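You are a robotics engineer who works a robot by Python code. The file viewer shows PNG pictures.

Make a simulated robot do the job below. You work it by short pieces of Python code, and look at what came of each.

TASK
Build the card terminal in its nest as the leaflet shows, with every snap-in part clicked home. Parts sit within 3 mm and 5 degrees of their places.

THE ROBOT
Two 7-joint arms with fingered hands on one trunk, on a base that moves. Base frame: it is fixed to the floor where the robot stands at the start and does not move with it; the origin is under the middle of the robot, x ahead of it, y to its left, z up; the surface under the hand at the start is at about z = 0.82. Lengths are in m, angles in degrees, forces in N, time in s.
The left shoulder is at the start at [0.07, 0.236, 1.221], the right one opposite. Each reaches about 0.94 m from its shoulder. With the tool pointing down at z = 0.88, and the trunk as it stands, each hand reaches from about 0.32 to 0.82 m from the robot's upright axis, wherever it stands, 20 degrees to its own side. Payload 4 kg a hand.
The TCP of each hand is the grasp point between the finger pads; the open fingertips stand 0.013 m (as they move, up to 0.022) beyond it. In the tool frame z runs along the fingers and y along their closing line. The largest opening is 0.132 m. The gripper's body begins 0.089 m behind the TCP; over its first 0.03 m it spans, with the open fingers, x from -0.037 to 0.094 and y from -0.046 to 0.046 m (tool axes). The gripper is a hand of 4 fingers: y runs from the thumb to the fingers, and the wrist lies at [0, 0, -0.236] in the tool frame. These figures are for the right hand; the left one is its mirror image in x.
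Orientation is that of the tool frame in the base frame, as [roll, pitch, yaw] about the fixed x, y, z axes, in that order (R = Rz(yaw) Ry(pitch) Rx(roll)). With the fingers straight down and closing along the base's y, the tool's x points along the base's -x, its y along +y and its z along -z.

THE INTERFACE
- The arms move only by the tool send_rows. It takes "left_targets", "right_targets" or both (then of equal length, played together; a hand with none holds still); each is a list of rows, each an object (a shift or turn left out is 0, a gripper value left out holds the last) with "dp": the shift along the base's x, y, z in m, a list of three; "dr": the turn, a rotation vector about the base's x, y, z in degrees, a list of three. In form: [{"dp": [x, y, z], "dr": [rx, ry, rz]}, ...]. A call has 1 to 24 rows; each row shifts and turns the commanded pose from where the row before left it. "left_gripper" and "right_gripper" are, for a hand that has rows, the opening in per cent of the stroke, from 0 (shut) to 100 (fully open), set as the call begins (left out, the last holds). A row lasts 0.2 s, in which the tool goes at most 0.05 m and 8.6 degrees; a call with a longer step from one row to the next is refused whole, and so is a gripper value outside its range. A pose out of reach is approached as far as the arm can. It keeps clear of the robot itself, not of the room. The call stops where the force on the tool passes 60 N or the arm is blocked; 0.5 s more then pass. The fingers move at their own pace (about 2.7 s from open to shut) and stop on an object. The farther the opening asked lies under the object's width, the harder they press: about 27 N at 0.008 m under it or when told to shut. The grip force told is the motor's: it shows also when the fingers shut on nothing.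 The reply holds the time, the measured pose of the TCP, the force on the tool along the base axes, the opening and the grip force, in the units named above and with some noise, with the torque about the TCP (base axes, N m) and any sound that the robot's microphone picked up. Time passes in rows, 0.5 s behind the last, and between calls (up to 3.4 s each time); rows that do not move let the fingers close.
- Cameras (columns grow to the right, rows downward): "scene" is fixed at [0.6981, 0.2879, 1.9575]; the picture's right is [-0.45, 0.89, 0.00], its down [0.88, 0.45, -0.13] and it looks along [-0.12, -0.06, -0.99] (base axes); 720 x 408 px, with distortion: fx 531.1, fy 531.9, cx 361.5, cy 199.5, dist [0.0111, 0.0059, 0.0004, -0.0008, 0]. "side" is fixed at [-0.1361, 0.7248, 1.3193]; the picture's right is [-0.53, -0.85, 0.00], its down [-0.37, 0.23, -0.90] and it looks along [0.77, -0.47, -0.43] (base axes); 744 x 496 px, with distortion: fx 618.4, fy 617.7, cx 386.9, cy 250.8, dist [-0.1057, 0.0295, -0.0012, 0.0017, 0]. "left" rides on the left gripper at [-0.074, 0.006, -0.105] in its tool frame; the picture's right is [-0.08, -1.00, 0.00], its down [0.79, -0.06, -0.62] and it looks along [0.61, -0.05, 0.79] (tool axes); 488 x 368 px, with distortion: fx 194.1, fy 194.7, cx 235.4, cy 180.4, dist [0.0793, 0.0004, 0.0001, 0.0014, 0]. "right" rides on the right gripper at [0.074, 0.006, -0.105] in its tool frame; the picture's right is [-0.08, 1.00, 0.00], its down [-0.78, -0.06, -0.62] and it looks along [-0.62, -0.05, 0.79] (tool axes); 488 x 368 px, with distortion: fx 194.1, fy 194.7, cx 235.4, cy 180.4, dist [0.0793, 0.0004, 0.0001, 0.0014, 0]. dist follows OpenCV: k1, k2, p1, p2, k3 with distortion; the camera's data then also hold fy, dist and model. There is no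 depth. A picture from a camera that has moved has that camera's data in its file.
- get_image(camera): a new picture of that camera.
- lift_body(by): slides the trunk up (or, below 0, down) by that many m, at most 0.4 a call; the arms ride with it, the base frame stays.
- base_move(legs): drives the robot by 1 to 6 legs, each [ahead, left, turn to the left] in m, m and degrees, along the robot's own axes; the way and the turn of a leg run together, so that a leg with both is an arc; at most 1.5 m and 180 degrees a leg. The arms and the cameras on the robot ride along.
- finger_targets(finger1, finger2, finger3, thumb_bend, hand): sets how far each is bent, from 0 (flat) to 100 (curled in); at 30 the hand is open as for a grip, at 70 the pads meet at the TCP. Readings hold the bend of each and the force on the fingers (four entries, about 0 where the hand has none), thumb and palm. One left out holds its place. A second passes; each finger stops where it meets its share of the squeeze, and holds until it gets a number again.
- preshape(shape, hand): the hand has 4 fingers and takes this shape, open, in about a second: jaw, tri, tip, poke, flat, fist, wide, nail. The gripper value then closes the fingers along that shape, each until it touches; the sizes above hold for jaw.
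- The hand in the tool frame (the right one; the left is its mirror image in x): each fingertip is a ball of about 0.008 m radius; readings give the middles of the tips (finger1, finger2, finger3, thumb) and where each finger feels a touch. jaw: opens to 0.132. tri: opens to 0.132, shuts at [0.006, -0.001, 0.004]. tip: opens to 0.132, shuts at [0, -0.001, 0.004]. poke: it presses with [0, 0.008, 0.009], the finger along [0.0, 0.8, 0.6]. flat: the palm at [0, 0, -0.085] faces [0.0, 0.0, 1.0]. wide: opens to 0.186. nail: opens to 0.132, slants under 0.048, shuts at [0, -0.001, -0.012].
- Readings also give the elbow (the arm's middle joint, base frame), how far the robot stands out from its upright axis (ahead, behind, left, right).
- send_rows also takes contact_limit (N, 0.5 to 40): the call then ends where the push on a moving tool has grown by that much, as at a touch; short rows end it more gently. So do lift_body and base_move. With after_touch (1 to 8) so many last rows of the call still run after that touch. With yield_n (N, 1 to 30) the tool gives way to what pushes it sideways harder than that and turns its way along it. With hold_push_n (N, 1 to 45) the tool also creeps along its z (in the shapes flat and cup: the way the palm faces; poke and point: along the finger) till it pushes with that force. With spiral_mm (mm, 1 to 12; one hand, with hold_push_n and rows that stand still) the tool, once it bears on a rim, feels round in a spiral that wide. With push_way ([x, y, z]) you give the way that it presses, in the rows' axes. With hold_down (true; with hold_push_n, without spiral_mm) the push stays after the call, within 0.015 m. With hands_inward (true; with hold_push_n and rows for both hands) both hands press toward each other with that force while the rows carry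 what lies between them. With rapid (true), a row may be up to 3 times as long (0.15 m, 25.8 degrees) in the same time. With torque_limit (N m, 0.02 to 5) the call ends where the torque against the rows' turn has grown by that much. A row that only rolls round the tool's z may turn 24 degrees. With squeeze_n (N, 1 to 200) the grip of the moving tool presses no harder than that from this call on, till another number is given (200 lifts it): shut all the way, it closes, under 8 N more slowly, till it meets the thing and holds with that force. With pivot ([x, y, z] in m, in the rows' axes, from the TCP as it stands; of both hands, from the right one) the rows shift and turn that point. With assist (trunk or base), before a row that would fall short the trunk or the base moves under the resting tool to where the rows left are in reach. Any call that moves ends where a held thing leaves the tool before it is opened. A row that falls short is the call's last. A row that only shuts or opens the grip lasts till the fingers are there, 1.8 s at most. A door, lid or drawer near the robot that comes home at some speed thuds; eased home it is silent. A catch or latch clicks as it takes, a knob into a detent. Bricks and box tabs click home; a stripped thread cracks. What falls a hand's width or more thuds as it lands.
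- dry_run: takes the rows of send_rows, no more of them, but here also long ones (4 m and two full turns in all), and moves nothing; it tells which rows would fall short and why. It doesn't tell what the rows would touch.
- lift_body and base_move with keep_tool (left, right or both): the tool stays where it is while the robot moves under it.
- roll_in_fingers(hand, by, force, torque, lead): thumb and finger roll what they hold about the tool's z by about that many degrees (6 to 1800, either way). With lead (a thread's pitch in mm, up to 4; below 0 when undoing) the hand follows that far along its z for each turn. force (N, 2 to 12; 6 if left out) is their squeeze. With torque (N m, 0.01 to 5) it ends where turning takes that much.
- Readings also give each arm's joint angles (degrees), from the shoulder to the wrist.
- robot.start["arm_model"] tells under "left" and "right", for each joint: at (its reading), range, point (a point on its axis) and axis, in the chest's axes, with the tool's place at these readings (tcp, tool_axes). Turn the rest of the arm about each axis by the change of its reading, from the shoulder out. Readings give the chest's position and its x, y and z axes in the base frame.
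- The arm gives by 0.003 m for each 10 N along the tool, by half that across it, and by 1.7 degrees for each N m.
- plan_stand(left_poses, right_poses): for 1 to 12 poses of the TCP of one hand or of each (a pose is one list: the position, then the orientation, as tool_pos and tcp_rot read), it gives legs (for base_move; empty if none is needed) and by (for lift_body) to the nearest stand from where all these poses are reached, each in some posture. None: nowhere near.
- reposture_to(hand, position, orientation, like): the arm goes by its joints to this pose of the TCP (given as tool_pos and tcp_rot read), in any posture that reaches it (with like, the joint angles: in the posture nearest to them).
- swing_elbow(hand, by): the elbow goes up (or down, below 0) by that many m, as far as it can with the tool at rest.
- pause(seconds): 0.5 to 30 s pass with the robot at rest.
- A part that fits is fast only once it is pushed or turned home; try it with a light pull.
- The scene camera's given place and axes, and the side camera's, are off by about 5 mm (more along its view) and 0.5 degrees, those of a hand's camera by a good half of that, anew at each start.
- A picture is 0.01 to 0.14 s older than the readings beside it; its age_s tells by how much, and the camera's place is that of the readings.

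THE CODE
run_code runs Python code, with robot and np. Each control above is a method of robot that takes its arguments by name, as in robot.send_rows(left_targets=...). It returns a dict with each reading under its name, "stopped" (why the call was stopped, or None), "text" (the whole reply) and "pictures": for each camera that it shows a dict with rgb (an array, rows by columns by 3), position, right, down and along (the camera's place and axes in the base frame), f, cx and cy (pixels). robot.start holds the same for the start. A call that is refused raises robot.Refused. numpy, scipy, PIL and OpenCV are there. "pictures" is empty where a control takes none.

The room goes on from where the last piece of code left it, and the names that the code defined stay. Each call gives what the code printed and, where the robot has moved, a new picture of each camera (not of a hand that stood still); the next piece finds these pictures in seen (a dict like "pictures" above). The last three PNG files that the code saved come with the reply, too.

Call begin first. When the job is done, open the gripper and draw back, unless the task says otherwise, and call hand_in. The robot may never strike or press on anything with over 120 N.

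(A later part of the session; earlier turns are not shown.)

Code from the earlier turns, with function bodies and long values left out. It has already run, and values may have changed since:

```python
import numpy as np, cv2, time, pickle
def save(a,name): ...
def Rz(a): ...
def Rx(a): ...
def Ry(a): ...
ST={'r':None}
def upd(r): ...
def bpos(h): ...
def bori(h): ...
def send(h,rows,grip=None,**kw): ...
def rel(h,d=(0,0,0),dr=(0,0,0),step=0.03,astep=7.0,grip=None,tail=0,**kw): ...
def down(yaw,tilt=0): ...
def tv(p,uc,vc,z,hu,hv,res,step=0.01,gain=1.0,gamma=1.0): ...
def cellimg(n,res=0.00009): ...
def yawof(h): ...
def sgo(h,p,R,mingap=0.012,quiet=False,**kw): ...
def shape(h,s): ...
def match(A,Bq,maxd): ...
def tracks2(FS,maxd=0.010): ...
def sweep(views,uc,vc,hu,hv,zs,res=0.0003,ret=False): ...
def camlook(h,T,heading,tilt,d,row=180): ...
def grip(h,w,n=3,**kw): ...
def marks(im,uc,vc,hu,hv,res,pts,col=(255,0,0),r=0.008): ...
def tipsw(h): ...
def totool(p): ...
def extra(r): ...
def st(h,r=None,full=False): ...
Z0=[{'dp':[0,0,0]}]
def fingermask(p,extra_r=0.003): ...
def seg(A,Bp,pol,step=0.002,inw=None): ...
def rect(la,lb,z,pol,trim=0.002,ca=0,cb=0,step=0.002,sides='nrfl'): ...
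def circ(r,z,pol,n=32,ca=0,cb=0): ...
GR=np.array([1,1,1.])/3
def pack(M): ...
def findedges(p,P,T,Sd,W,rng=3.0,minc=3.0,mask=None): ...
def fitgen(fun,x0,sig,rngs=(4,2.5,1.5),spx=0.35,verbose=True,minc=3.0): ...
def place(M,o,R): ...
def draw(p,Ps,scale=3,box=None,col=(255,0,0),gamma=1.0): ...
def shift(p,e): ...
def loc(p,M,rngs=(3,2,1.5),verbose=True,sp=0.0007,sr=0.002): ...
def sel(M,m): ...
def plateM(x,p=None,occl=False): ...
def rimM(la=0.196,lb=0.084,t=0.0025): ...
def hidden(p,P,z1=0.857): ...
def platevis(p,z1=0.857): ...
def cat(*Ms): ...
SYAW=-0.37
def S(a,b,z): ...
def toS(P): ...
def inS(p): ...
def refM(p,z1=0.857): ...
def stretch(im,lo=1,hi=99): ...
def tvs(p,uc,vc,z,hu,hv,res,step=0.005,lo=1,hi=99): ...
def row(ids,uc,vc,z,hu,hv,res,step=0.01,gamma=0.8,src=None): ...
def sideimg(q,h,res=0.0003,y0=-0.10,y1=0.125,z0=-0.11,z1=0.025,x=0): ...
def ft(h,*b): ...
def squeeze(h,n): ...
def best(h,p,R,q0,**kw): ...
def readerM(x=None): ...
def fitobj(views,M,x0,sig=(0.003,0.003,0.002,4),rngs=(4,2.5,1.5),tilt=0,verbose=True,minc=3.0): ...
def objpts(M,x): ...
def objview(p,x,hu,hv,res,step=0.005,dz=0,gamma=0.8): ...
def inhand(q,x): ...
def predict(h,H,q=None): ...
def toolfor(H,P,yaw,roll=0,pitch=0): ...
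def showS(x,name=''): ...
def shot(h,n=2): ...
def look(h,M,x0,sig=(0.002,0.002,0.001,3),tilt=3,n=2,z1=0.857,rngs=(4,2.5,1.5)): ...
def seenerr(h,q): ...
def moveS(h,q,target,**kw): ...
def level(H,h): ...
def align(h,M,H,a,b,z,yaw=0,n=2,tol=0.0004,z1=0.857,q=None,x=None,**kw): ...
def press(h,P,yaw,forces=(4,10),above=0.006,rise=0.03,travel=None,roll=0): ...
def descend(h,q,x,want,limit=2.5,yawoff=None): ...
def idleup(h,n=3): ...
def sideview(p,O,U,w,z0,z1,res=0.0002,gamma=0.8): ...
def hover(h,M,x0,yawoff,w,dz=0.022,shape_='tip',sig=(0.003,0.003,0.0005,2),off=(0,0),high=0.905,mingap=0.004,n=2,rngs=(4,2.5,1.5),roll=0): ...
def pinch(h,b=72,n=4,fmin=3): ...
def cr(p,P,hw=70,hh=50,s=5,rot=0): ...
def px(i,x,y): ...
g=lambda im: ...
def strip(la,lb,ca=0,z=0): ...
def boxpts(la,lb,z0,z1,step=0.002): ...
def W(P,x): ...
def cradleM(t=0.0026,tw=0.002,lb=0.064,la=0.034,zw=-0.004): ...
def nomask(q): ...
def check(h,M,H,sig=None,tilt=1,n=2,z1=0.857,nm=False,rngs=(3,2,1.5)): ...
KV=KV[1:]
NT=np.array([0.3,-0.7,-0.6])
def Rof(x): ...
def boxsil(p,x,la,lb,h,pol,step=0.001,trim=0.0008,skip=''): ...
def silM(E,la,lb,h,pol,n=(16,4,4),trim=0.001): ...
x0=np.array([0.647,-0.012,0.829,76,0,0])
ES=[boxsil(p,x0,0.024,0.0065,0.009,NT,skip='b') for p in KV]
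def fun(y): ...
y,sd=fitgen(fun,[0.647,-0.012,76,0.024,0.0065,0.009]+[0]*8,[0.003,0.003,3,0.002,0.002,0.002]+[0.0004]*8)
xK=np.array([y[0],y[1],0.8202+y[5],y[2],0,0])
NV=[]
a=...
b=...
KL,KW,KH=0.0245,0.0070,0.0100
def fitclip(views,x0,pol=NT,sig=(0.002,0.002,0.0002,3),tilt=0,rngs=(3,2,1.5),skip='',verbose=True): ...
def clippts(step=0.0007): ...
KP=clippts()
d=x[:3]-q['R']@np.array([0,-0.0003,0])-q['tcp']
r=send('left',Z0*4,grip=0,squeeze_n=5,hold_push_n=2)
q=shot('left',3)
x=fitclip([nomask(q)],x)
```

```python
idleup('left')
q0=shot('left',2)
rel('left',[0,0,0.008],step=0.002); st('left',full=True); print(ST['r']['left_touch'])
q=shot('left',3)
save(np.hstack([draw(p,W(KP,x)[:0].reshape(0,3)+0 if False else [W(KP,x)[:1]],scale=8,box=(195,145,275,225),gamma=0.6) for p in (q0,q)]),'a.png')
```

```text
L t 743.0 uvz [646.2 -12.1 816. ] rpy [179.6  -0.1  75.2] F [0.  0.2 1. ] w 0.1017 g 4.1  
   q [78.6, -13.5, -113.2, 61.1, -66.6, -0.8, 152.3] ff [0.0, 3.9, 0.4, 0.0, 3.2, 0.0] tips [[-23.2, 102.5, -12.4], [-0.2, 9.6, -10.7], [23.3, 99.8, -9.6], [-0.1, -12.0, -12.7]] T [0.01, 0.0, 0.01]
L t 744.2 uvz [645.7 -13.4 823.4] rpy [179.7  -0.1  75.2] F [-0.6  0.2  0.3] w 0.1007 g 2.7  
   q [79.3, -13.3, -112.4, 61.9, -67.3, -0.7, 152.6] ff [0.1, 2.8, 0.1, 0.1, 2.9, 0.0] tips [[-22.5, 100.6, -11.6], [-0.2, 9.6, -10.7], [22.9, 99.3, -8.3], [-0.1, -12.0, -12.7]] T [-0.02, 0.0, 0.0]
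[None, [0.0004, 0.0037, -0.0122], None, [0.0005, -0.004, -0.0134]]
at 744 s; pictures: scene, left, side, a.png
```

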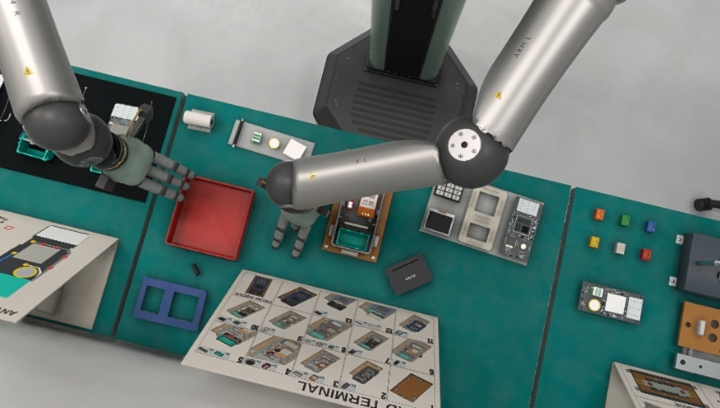

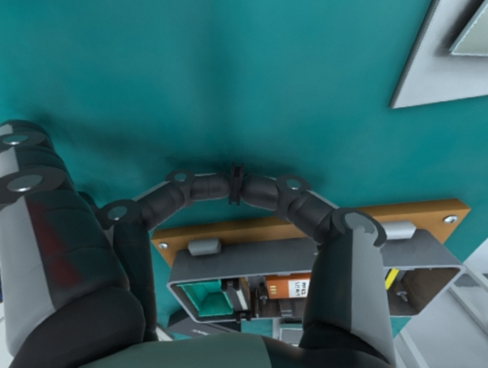

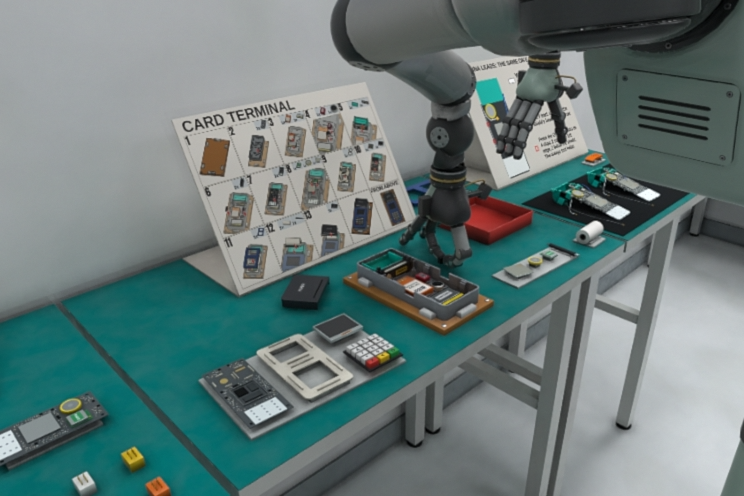

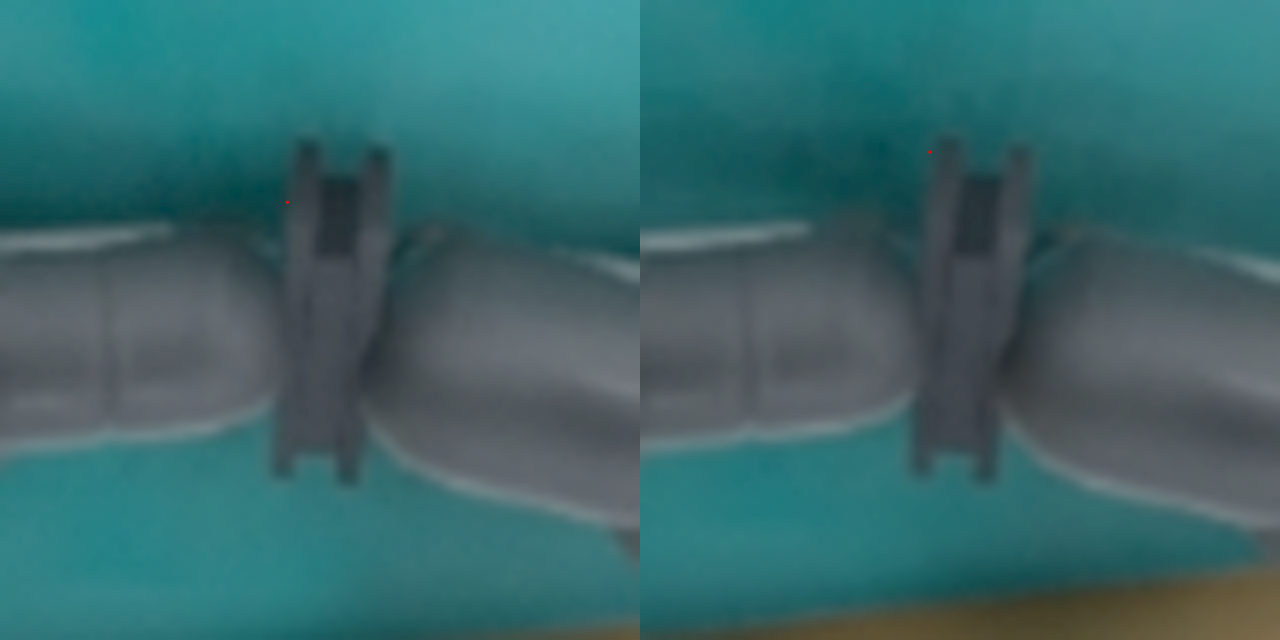

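```python
def HM(L=0.0245,Wd=0.007,Ht=0.010,Lw=0.019,G=0.0033,s=1,pol=NT,inner=True):
    """camera on the -a side for s=1"""
    o=[]; st_=0.0006
    def sg(A,B_,inw,pl): 
        A=np.array(A,float)*[s,1,1];B_=np.array(B_,float)*[s,1,1]; n=5
        t=(B_-A)/np.linalg.norm(B_-A); return [(A+(B_-A)*a,t,np.array(inw,float)*[s,1,1],pl) for a in np.linspace(0,1,n)]
    for b in (-1,1):
        o+=sg([-L/2,b*Wd/2,-Ht+0.0012],[-L/2,b*Wd/2,-0.004],[0,-b,0],pol)
        o+=sg([L/2-0.0035,b*Wd/2,0],[L/2-0.001,b*Wd/2,0],[0,-b,0],pol)
        o+=sg([-L/2,b*(Wd+G)/4-0.0001,-Ht],[-L/2,b*(Wd+G)/4+0.0001,-Ht],[1,0,1],pol)[1:4]
        o+=sg([L/2,b*(Wd+G)/4-0.0001,0],[L/2,b*(Wd+G)/4+0.0001,0],[-1,0,0],pol)[1:4]
        if inner: o+=sg([-L/2,b*G/2,-0.0045],[-L/2,b*G/2,-0.0005],[0,b,0],GR)
    o+=sg([-Lw/2,-0.0005,-Ht],[-Lw/2,0.0005,-Ht],[1,0,1],pol)
    o+=sg([Lw/2,-0.0005,0],[Lw/2,0.0005,0],[-1,0,0],pol)
    if inner: o+=sg([-Lw/2,-0.0006,0],[-Lw/2,0.0006,0],[1,0,0],GR)
    return pack(o)
def totoolv(p):
    q=nomask(p); q['position']=(p['position']-p['tcp'])@p['R']
    for k in ('right','down','along'): q[k]=np.array(p[k])@p['R']
    F_=np.diag([1,-1,-1.])   # tool frame with z up
    for k in ('position','right','down','along'): q[k]=F_@q[k]
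    return q
qt=totoolv(q)
fun=lambda y:[(qt,)+place(HM(L=y[6],Wd=y[7],Ht=y[8],Lw=y[9]),y[:3],Rof(y))]
y,sd=fitgen(fun,[0.0003,0.001,0.0137,0,0,0,0.0245,0.007,0.010,0.019],[0.002,0.002,0.0007,3,6,3,0.0005,0.0005,0.0005,0.0005],rngs=(3,2,1.2),spx=0.2); print(y.round(5),sd.round(5))
print('table z in tool at pick',0.8202-q0['tcp'][2])
save(draw(qt,[W(KP,y[:6]),place(HM(),y[:3],Rof(y))[0]],scale=14,box=(205,150,270,220),gamma=0.6),'a.png')
```

```text
fit n 57 inl 1.00 med 0.10
[ 0.0006  0.001   0.0143  0.0018  4.3251 -0.5966  0.0251  0.0071  0.0107  0.0192] [0.0005 0.0001 0.0006 0.4306 1.3853 1.0849 0.0003 0.0001 0.0003 0.0003]
table z in tool at pick 0.004163030767728948
at 744 s; pictures: a.png
```

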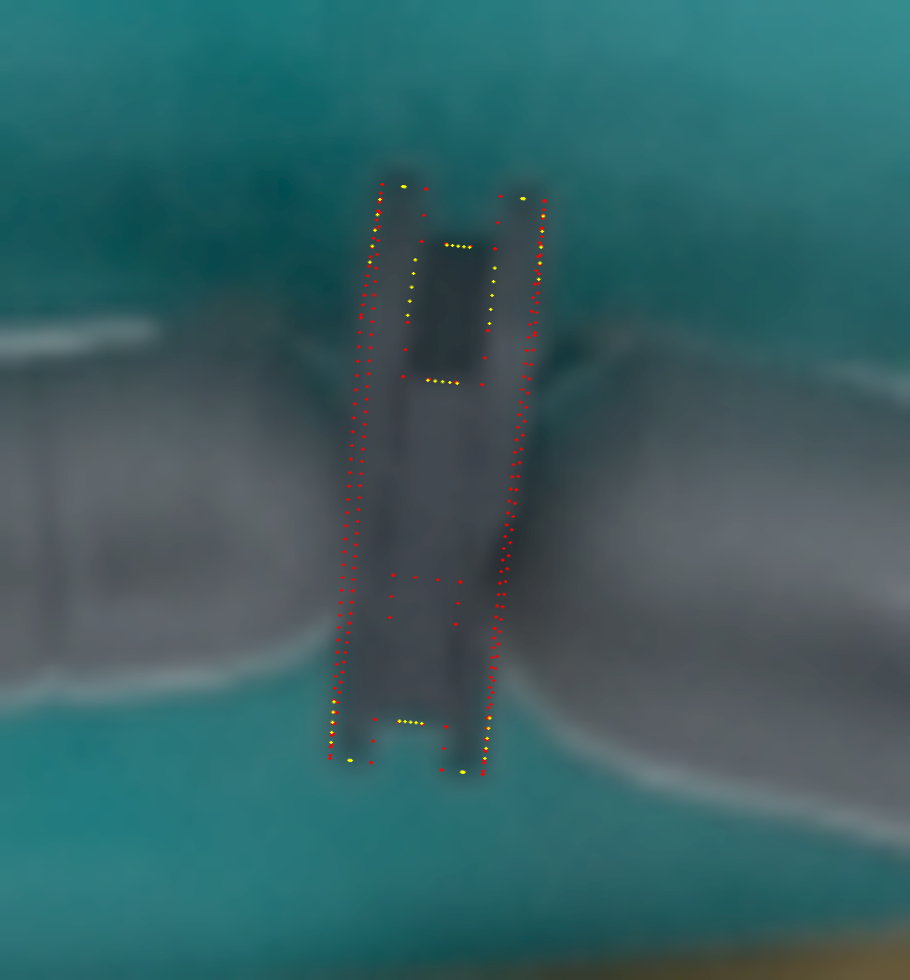

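```python
KL,KW,KH=0.025,0.0071,0.0107; KP=clippts()
FL=np.diag([1,-1,-1.])
H=(FL@np.array([y[0]+0.0001,y[1],y[2]+0.0002]),FL@Rof(y))
HMK=HM(KL,KW,KH,0.0192)
rel('left',[0,0,0.05],step=0.008)
p,R=toolfor(H,[0.63,0.0,0.89],30); sgo('left',p,R,step=0.012,astep=6,quiet=True)
p,R=toolfor(H,S(-0.0245,-0.04075,0.89),SYAW); sgo('left',p,R,step=0.012,astep=6)
p,R=toolfor(H,S(-0.0245,-0.04075,0.872),SYAW); sgo('left',p,R,step=0.005); st('left',full=True)
def notchpts(b):
    o=[]
    for bb in (b-0.00125,b+0.00125):
        for a in np.r_[np.arange(-0.06,-0.0343,0.001),np.arange(-0.0147,0.01,0.001)]: o.append(S(a,bb,0.8564))
        for a in (-0.0343,-0.0147): o+=[S(a,bb,z) for z in np.arange(0.844,0.8564,0.001)]
    return np.array(o)
def peek(h,H,b,box=(195,110,280,220),sc=10,n=3):
    q=shot(h,n); q=loc(q,refM(q),verbose=False); x=predict(h,H,q); showS(x,'clip'); print('   tcp seen',(toS(q['tcp'])*1000).round(2),'read',(toS(bpos(h))*1000).round(2))
    save(np.hstack([draw(q,[W(KP,x)[:1]],scale=sc,box=box,gamma=0.7),draw(q,[W(KP,x),notchpts(b)],scale=sc,box=box,gamma=0.7)]),'a.png')
    return q,x
q,x=peek('left',H,-0.04075,sc=8)
```

```text
L t 749.8 uvz [589.1  52.  875.5] rpy [175.7   0.6   0.2] F [ 0.5 -0.  -0.1] w 0.1007 g 2.6  
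L t 750.9 uvz [589.3  53.6 858.1] rpy [175.8   0.7  -0.7] F [ 0.5  0.7 -0.2] w 0.1007 g 2.8  
L t 750.9 uvz [589.3  53.6 858.1] rpy [175.8   0.7  -0.7] F [ 0.5  0.7 -0.2] w 0.1007 g 2.8  
   q [92.2, 0.0, -122.0, 95.1, -53.7, -0.4, 93.7] ff [0.0, 2.9, 0.0, 0.0, 2.9, 0.0] tips [[-22.5, 100.6, -11.6], [-0.2, 9.6, -10.7], [22.9, 99.3, -8.3], [-0.1, -12.0, -12.7]] T [0.03, 0.01, -0.01]
clip in shell frame mm [-24.23 -39.42 872.31] yaw -0.27 roll 0.2 pitch -0.0
   tcp seen [-25.05 -41.49 857.96] read [-24.6 -41.7 858.1]
at 751 s; pictures: scene, left, side, a.png
```

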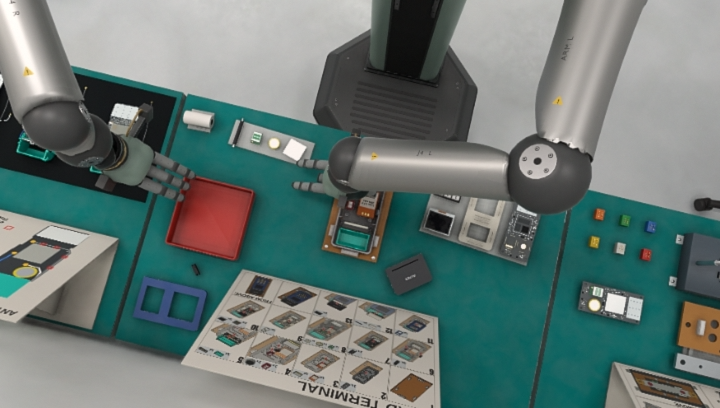

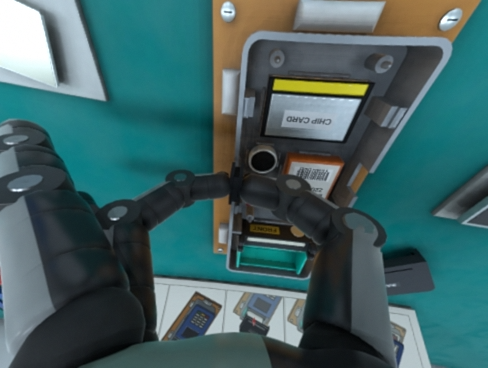

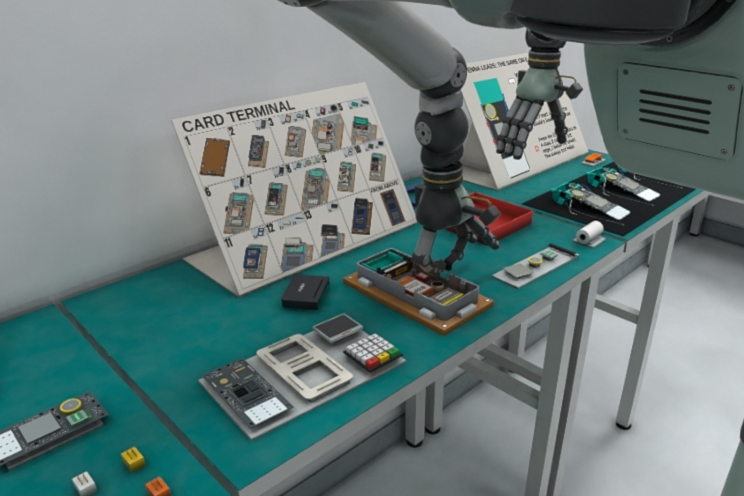

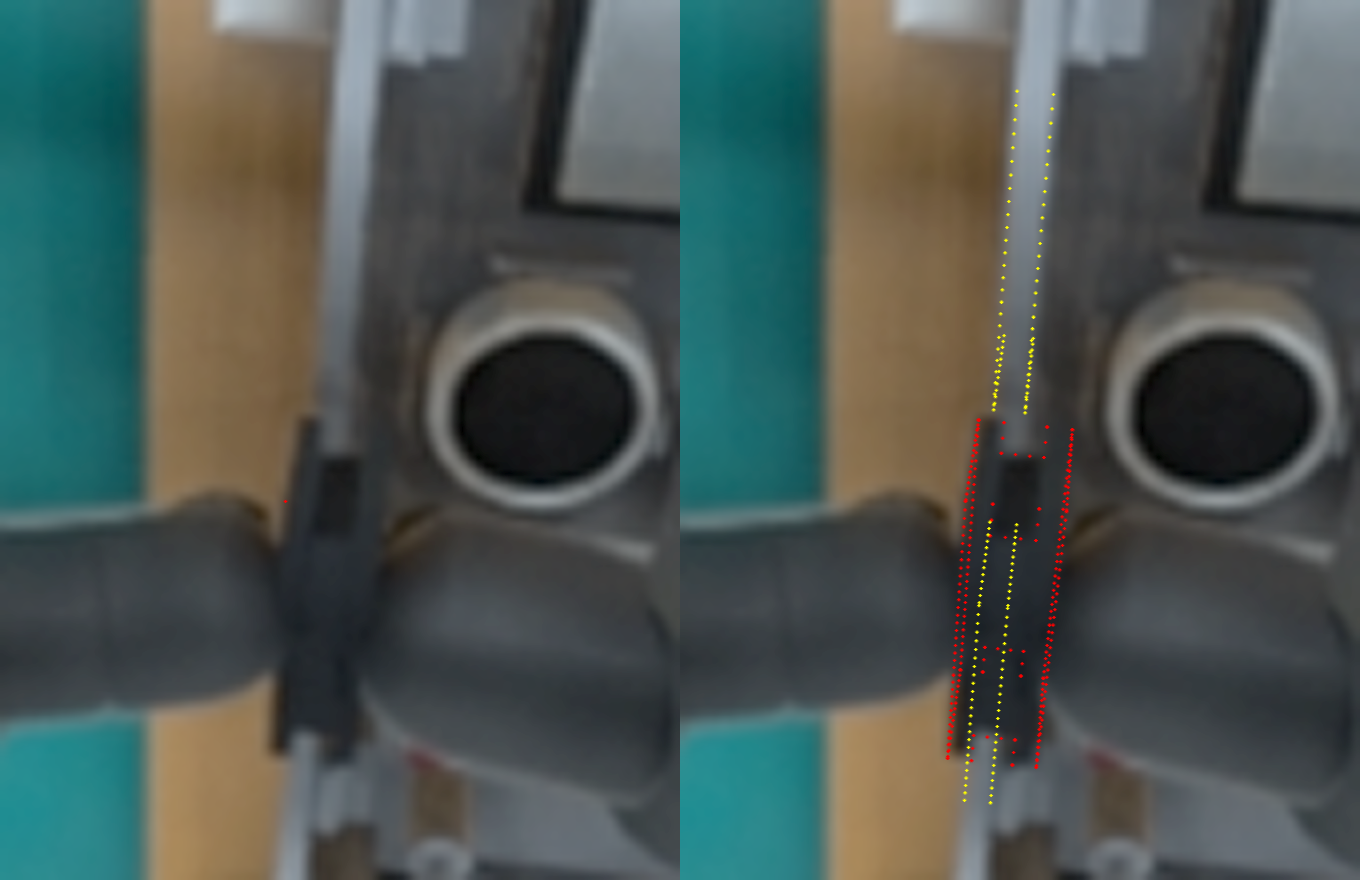

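```python
def servo(h,H,a,b,z,yaw=0,tol=(0.00035,0.00025,0.0007),n=6,q=None,lim=1.5,ref=None,ytol=0.5):
    for i in range(n+1):
        if q is None or i>0:
            q=shot(h,2); q=loc(q,(ref or refM)(q),verbose=False)
        x=predict(h,H,q); e=toS(x[:3])-[a,b,z]; dy=(SYAW+yaw-x[3]+180)%360-180
        print('  err mm',(e*1000).round(2),'dyaw %.2f'%dy,'read-seen',((bpos(h)-q['tcp'])*1000).round(1))
        if i==n or ((np.abs(e)<tol).all() and abs(dy)<ytol): break
        if abs(dy)<0.35: dy=0
        o=x[:3]-q['tcp']; d=S(a,b,z)-x[:3]+o-Rz(dy)@o
        r=rel(h,d,(0,0,dy),step=0.003,tail=1,contact_limit=lim)
        if r['stopped']: st(h); q=shot(h,2); q=loc(q,(ref or refM)(q),verbose=False); x=predict(h,H,q); break
    return q,x
q,x=servo('left',H,-0.0245,-0.04075,0.8685,q=q)
r=rel('left',[0,0,-0.005],step=0.0007,contact_limit=1.0); st('left',full=True)
q,x=peek('left',H,-0.04075,sc=8)
```

```text
err mm [0.27 1.33 3.81] dyaw 0.27 read-seen [ 0.4 -0.2  0.1]
  err mm [-0.3  -0.5  -0.42] dyaw 0.28 read-seen [ 0.4  0.5 -0.4]
  err mm [ 0.19  0.64 -0.28] dyaw 0.25 read-seen [ 0.4 -0.3  0.2]
  err mm [-0.25 -0.49  0.21] dyaw 0.27 read-seen [-0.  -0.5  0.7]
  err mm [-0.11 -0.33  0.28] dyaw 0.27 read-seen [-0.  -0.5  0.8]
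  err mm [ 0.13  0.45 -0.46] dyaw 0.25 read-seen [ 0.7 -0.  -0.3]
  err mm [ 0.05  0.22 -0.23] dyaw 0.23 read-seen [ 0.6 -0.1 -0.2]
L t 757.5 uvz [587.8  53.2 850.2] rpy [175.9   0.7  -0.9] F [ 0.3 -0.6  0.5] w 0.1006 g 3.1 STOP: stopped in row 8 (left hand): the force on the tool changed by as much as was asked; the comman 
   q [91.3, -0.3, -122.3, 94.3, -53.5, -0.8, 93.3] ff [0.0, 3.2, 0.0, 0.0, 3.0, 0.1] tips [[-22.5, 100.6, -11.6], [-0.2, 9.6, -10.7], [22.9, 99.3, -8.3], [-0.1, -12.0, -12.7]] T [0.03, 0.02, -0.02]
clip in shell frame mm [-24.14 -41.01 865.27] yaw -0.17 roll 0.3 pitch 0.1
   tcp seen [-24.98 -43.06 850.93] read [-26.12 -42.07 850.2 ]
at 758 s; pictures: scene, left, side, a.png
```

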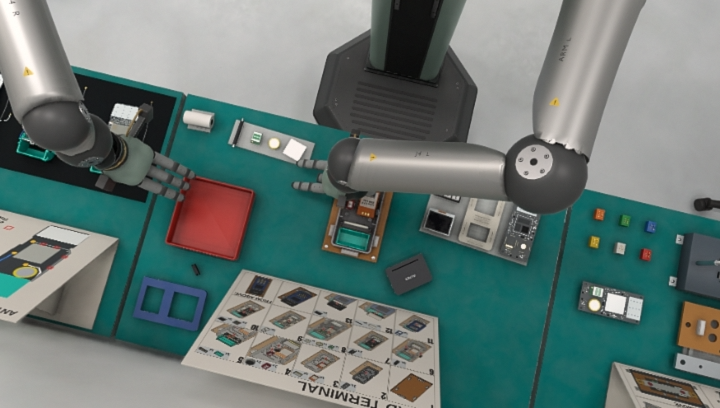

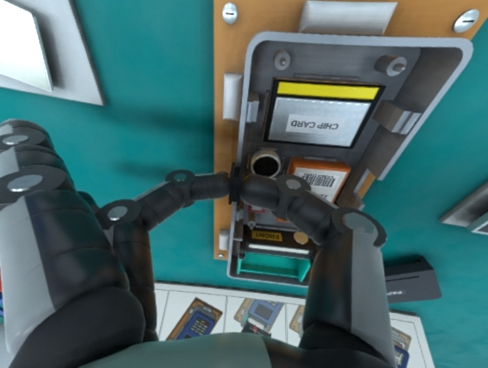

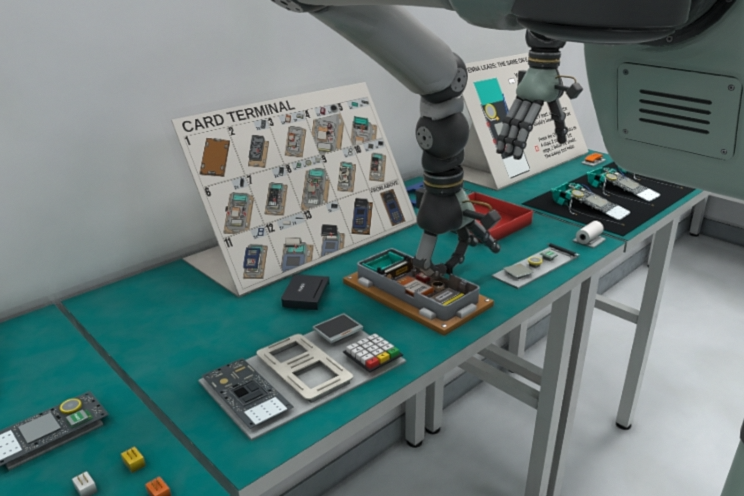

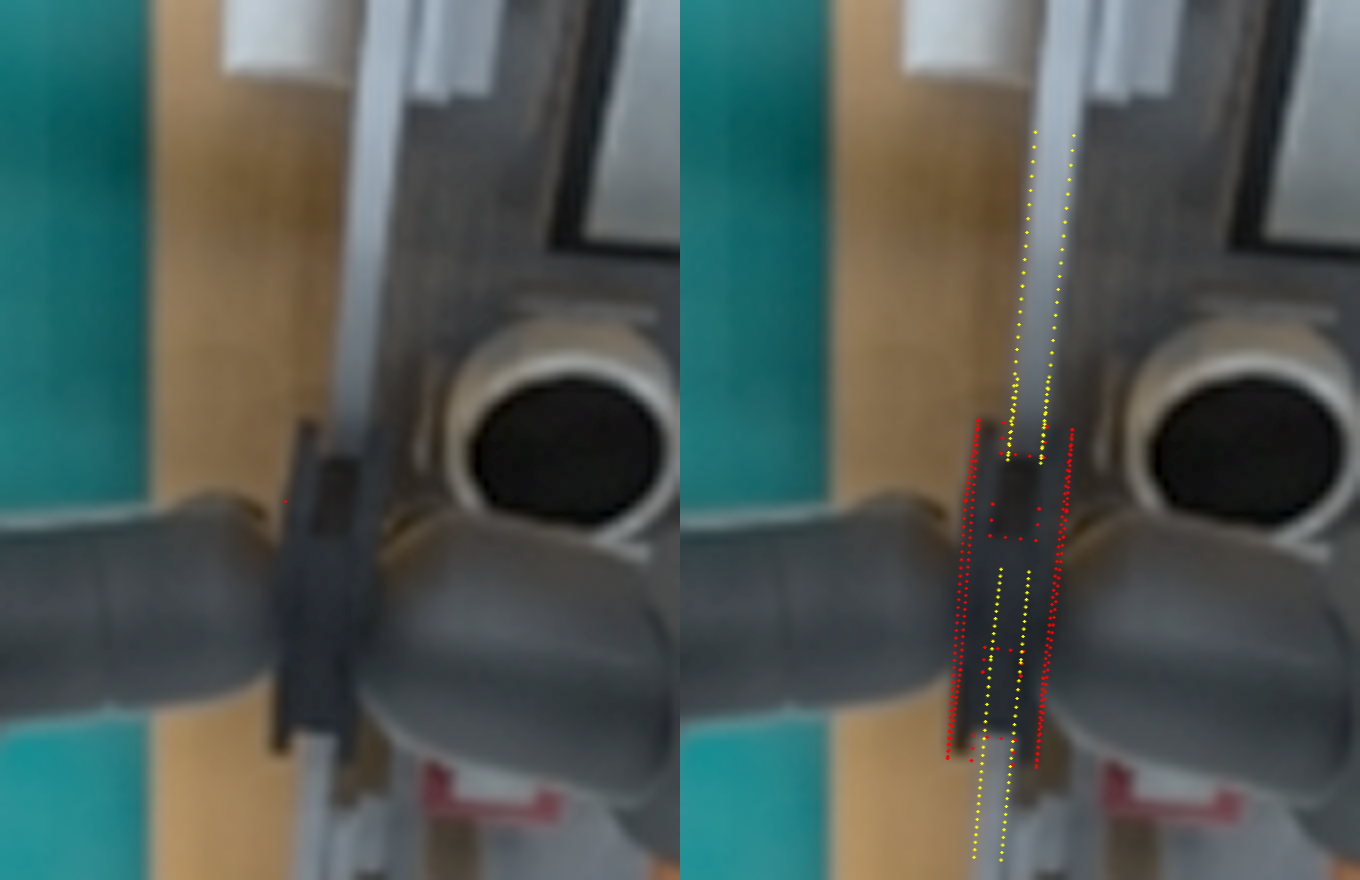

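```python
r=rel('left',[-0.0003,0.0002,-0.001],step=0.0007,contact_limit=1.5); st('left')
r=rel('left',[0,0,-0.005],step=0.0007,contact_limit=1.5); st('left',full=True)
q,x=peek('left',H,-0.04075,sc=8)
```

```text
L t 758.2 uvz [588.7  50.6 849.3] rpy [175.9   0.7  -0.9] F [-0.1  0.2  0.2] w 0.1006 g 3.0  
L t 760.0 uvz [589.   52.3 845.7] rpy [175.9   0.7  -0.9] F [-0.4 -0.1 -0.1] w 0.1006 g 3.0  
   q [90.7, -0.4, -122.6, 93.7, -53.2, -1.1, 92.9] ff [0.0, 3.0, 0.0, 0.0, 3.1, 0.0] tips [[-22.5, 100.6, -11.6], [-0.2, 9.6, -10.7], [22.9, 99.3, -8.3], [-0.1, -12.0, -12.7]] T [-0.01, -0.03, -0.02]
clip in shell frame mm [-23.84 -40.6  860.43] yaw -0.17 roll 0.2 pitch 0.1
   tcp seen [-24.68 -42.67 846.09] read [-24.89 -42.97 845.7 ]
at 760 s; pictures: scene, left, side, a.png
```

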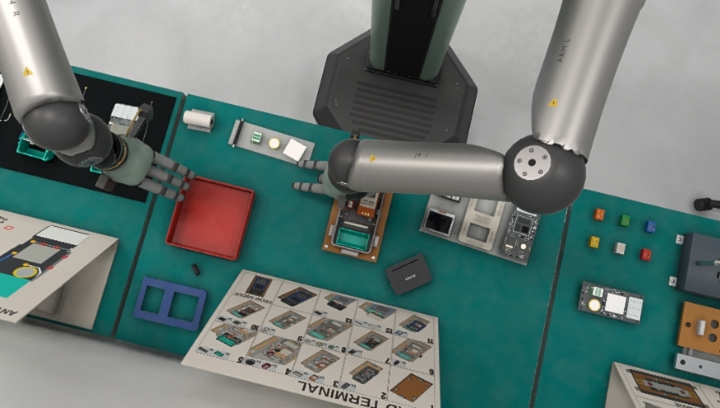

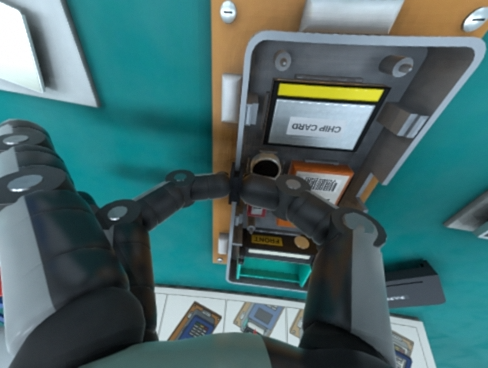

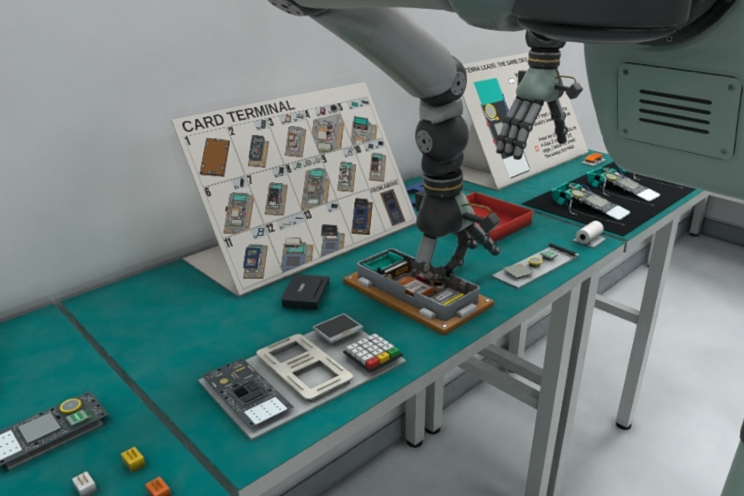

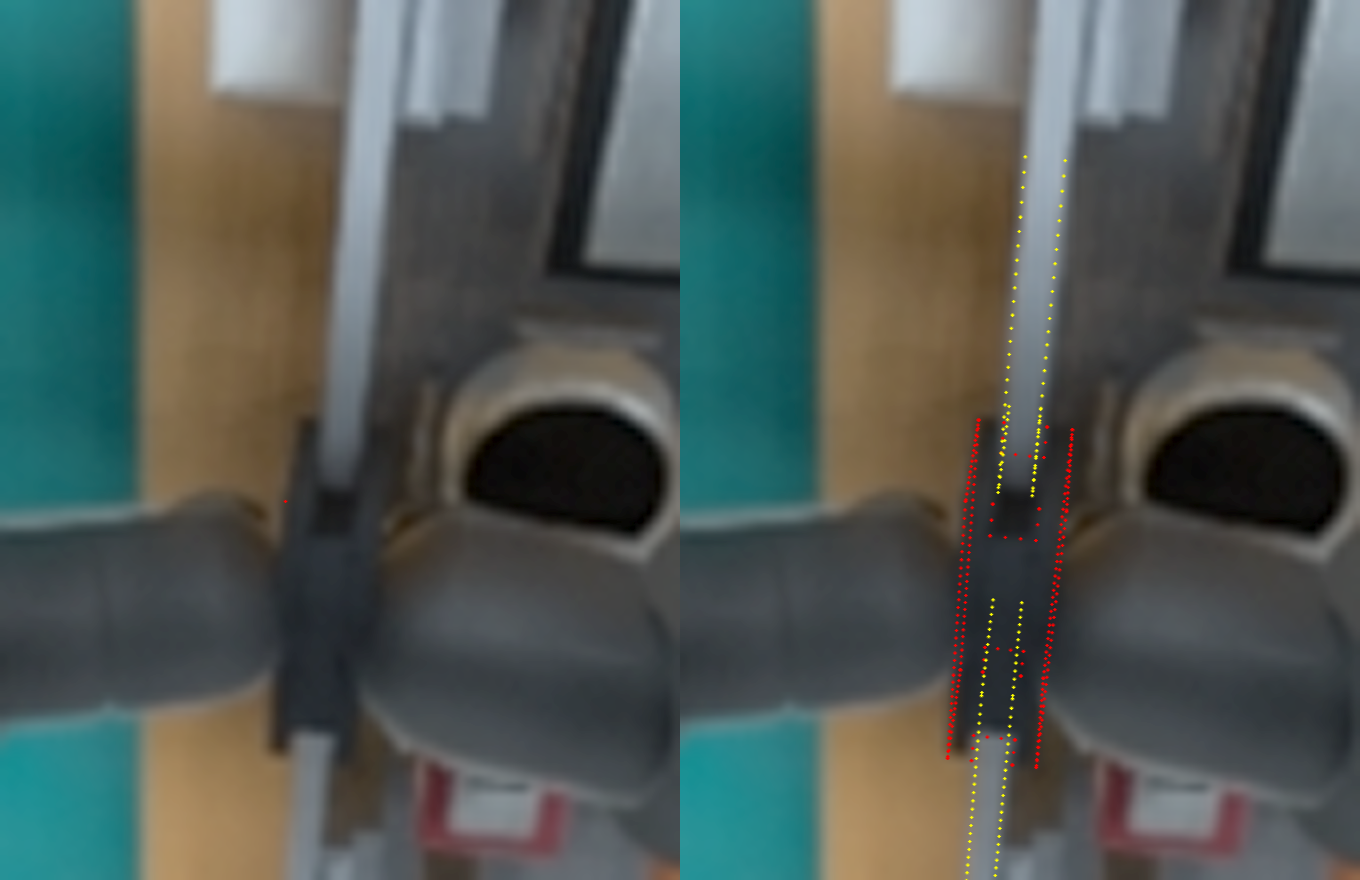

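```python
r=rel('left',[0,0,-0.004],step=0.0007,contact_limit=1.5); st('left')
grip('left',0.014,n=4); st('left',full=True); squeeze('left',200)
rel('left',[0,0,0.03],step=0.005)
q=shot('left',3); q=loc(q,refM(q),verbose=False)
xk=np.r_[S(-0.0245,-0.04075,0.855),SYAW,0,0]
save(np.hstack([draw(q,[W(KP,xk)[:1]],scale=8,box=(195,80,280,190),gamma=0.7),draw(q,[W(KP,xk)],scale=8,box=(195,80,280,190),gamma=0.7)]),'a.png')
```

```text
L t 761.5 uvz [587.8  51.7 841.2] rpy [175.9   0.7  -0.9] F [ 1.1  0.5 -0.3] w 0.1006 g 2.6  
L t 763.3 uvz [587.8  51.7 841.2] rpy [175.8   0.8  -0.7] F [0.1 0.8 0. ] w 0.0131 g 0.0  
   q [90.1, -0.6, -122.8, 93.2, -52.9, -1.4, 92.6] ff [0.0, 0.1, 0.1, 0.0, 0.0, 0.0] tips [[-22.6, 102.1, -11.7], [0.5, 15.4, -11.2], [22.6, 102.8, -12.3], [0.4, -17.4, -11.4]] T [-0.03, 0.0, 0.06]
at 765 s; pictures: scene, left, side, a.png
```

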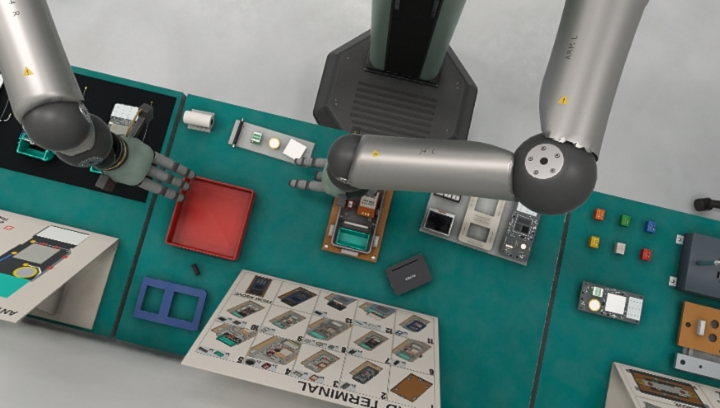

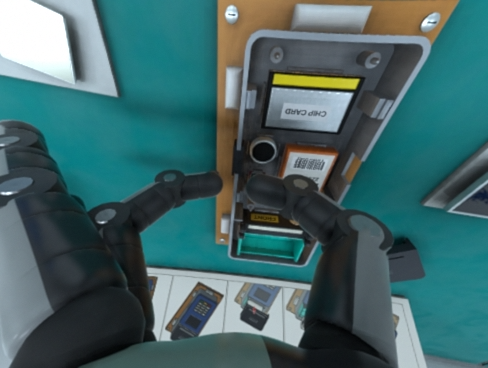

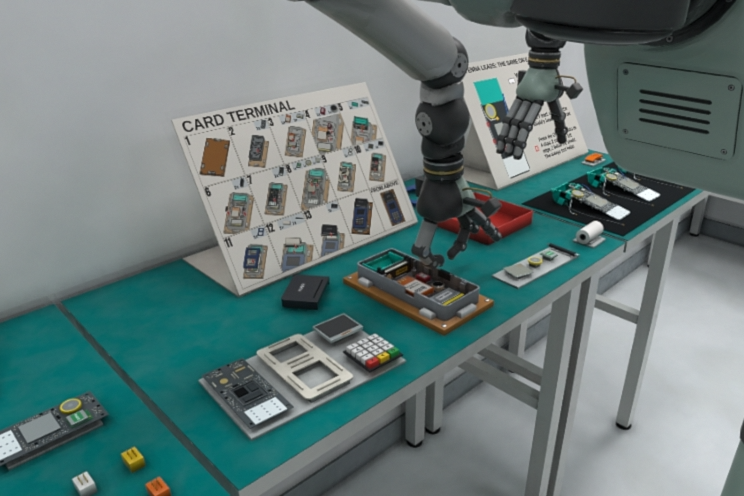

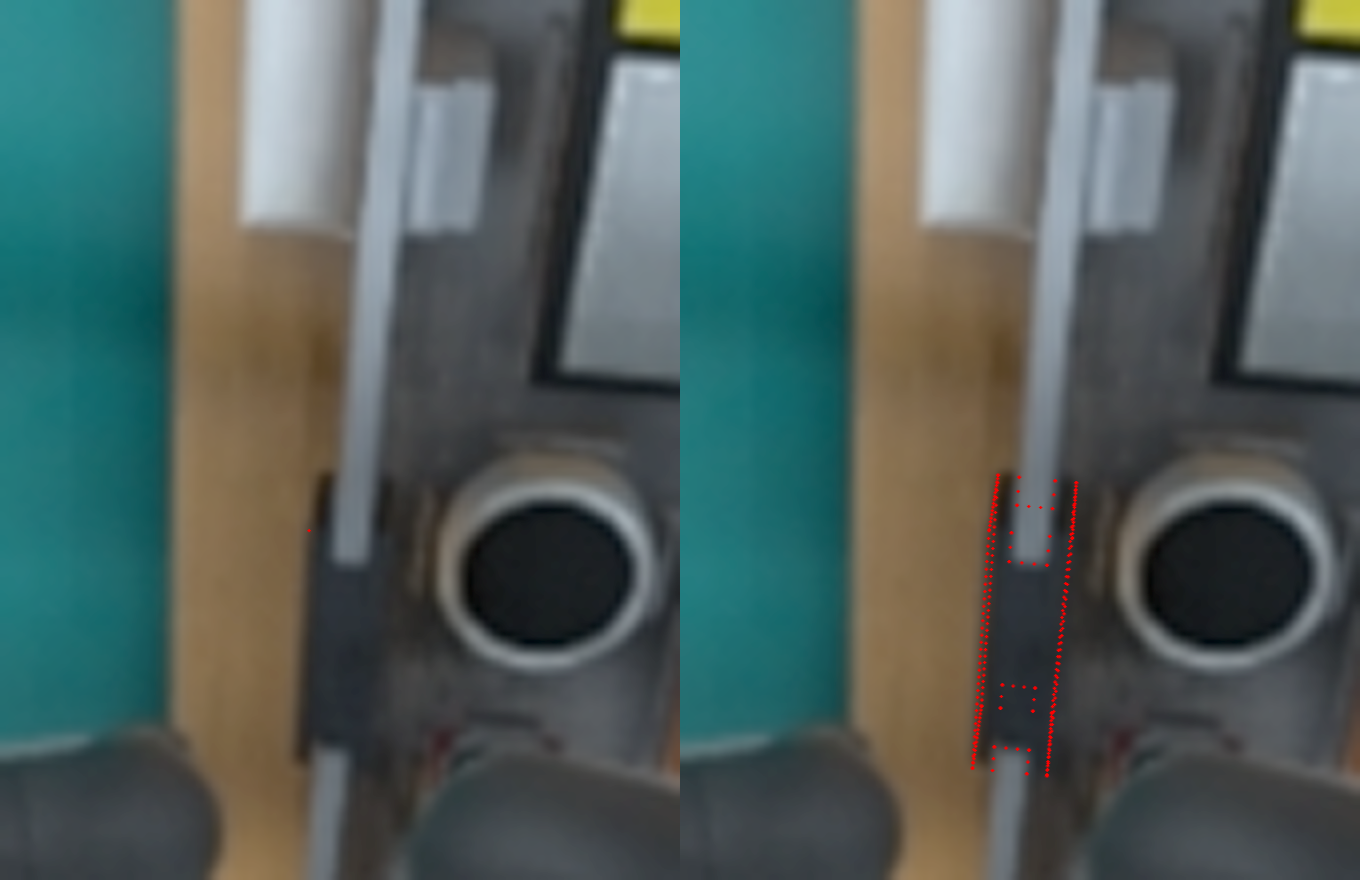

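```python
rel('left',[0,0,0.025]); shape('left','poke'); upd(robot.pause(seconds=0.6))
press('left',S(-0.0243,-0.04075,0.855),0,forces=(4,8))
```

```text
L t 771.4 uvz [586.7  55.1 869.9] rpy [-179.8   -0.2   -0.1] F [-0.1  0.1  1.5] w 0.0 g 0.0 STOP: stopped in row 8 (left hand): the force on the tool changed by as much as was asked; the comman 
L t 773.1 uvz [587.1  54.7 869.6] rpy [-179.9   -0.2   -0.1] F [-0.4 -0.9  3.2] w 0.0 g 0.0 STOP: stopped in row 6 (left hand): the force on the tool changed by as much as was asked; the comman 
   thumb low point z 855.5 heard []
at 774 s; pictures: scene, left, side
```

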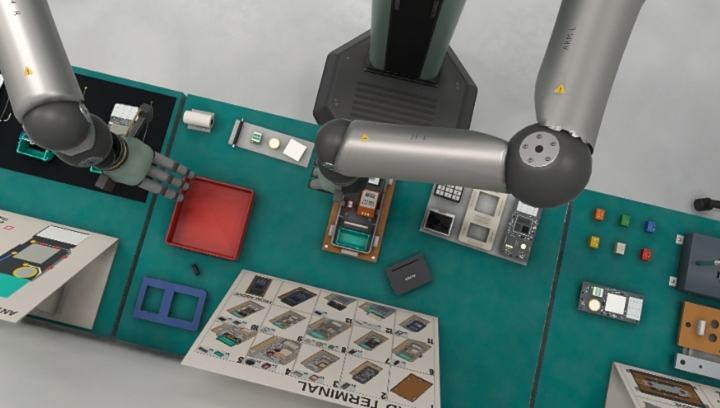

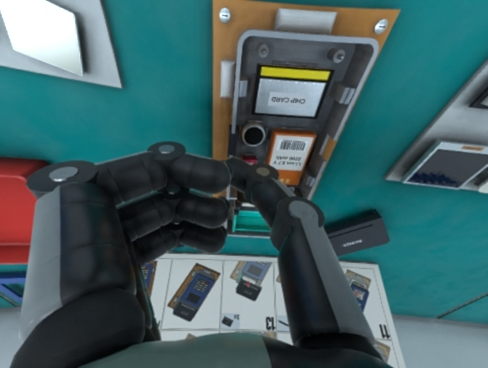

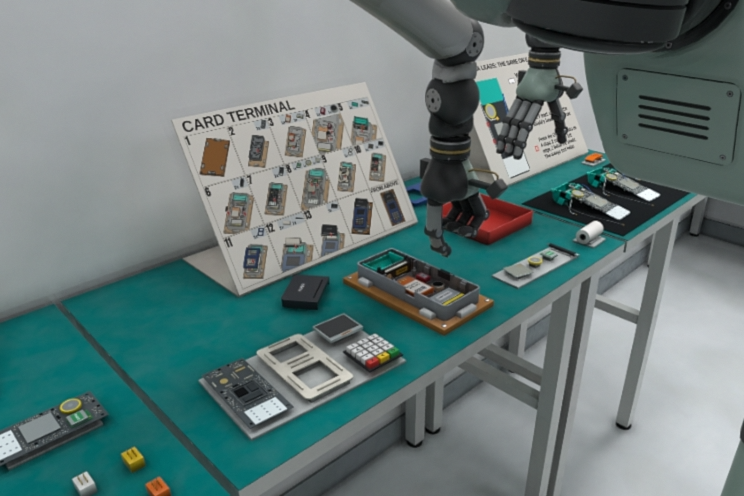

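```python
def press2(h,a,b,z,yaw,forces=(5,12),above=0.004,rise=0.03,ref=None,roll=0,n=3):
    R=down(yaw)@Rx(roll); t=np.array([0,0,0.0035]); P=S(a,b,z)
    p=P+[0,0,0.0105+above]-R@t
    sgo(h,p,R,step=0.01,quiet=True,astep=8)
    for i in range(n):
        q=shot(h,2); q=loc(q,(ref or refM)(q),verbose=False); d=p-q['tcp']
        if np.abs(d[:2]).max()<0.0007: break
        rel(h,d,tail=1,step=0.004)
    print('  over, err',(d*1000).round(1)); heard=[]
    for f in forces:
        r=rel(h,[0,0,-(above+0.007) if f==forces[0] else -0.012],step=0.001,contact_limit=f); st(h); heard+=extra(r)
        if heard: break
    q=shot(h,2); q=loc(q,(ref or refM)(q),verbose=False); print('   thumb low point (seen)',(toS(q['tcp']+q['R']@t-[0,0,0.0105])*1000).round(1),'touch',r.get(h+'_touch'),'heard',heard)
    if rise: rel(h,[0,0,rise],step=0.01)
    return heard
press2('left',-0.0243,-0.04075,0.855,0,forces=(6,16))
save(cellimg(7),'a.png'); save(cellimg(8),'b.png')
```

```text
over, err [-0.3  0.3 -0.4]
L t 778.3 uvz [588.5  51.6 868.7] rpy [179.6   0.2   0. ] F [ 1.1 -1.6  3.7] w 0.0 g 0.1 STOP: stopped in row 10 (left hand): the force on the tool changed by as much as was asked; the comma 
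L t 780.7 uvz [589.9  51.2 869.4] rpy [179.5  -0.1   0. ] F [-0.4 -4.2  8.2] w 0.0 g 0.0 STOP: stopped in row 9 (left hand): the force on the tool changed by as much as was asked; the comman 
   thumb low point (seen) [-23.7 -45.2 855.3] touch [None, None, None, [0.005, -0.0005, 0.0139]] heard []
at 782 s; pictures: scene, side, a.png, b.png
```

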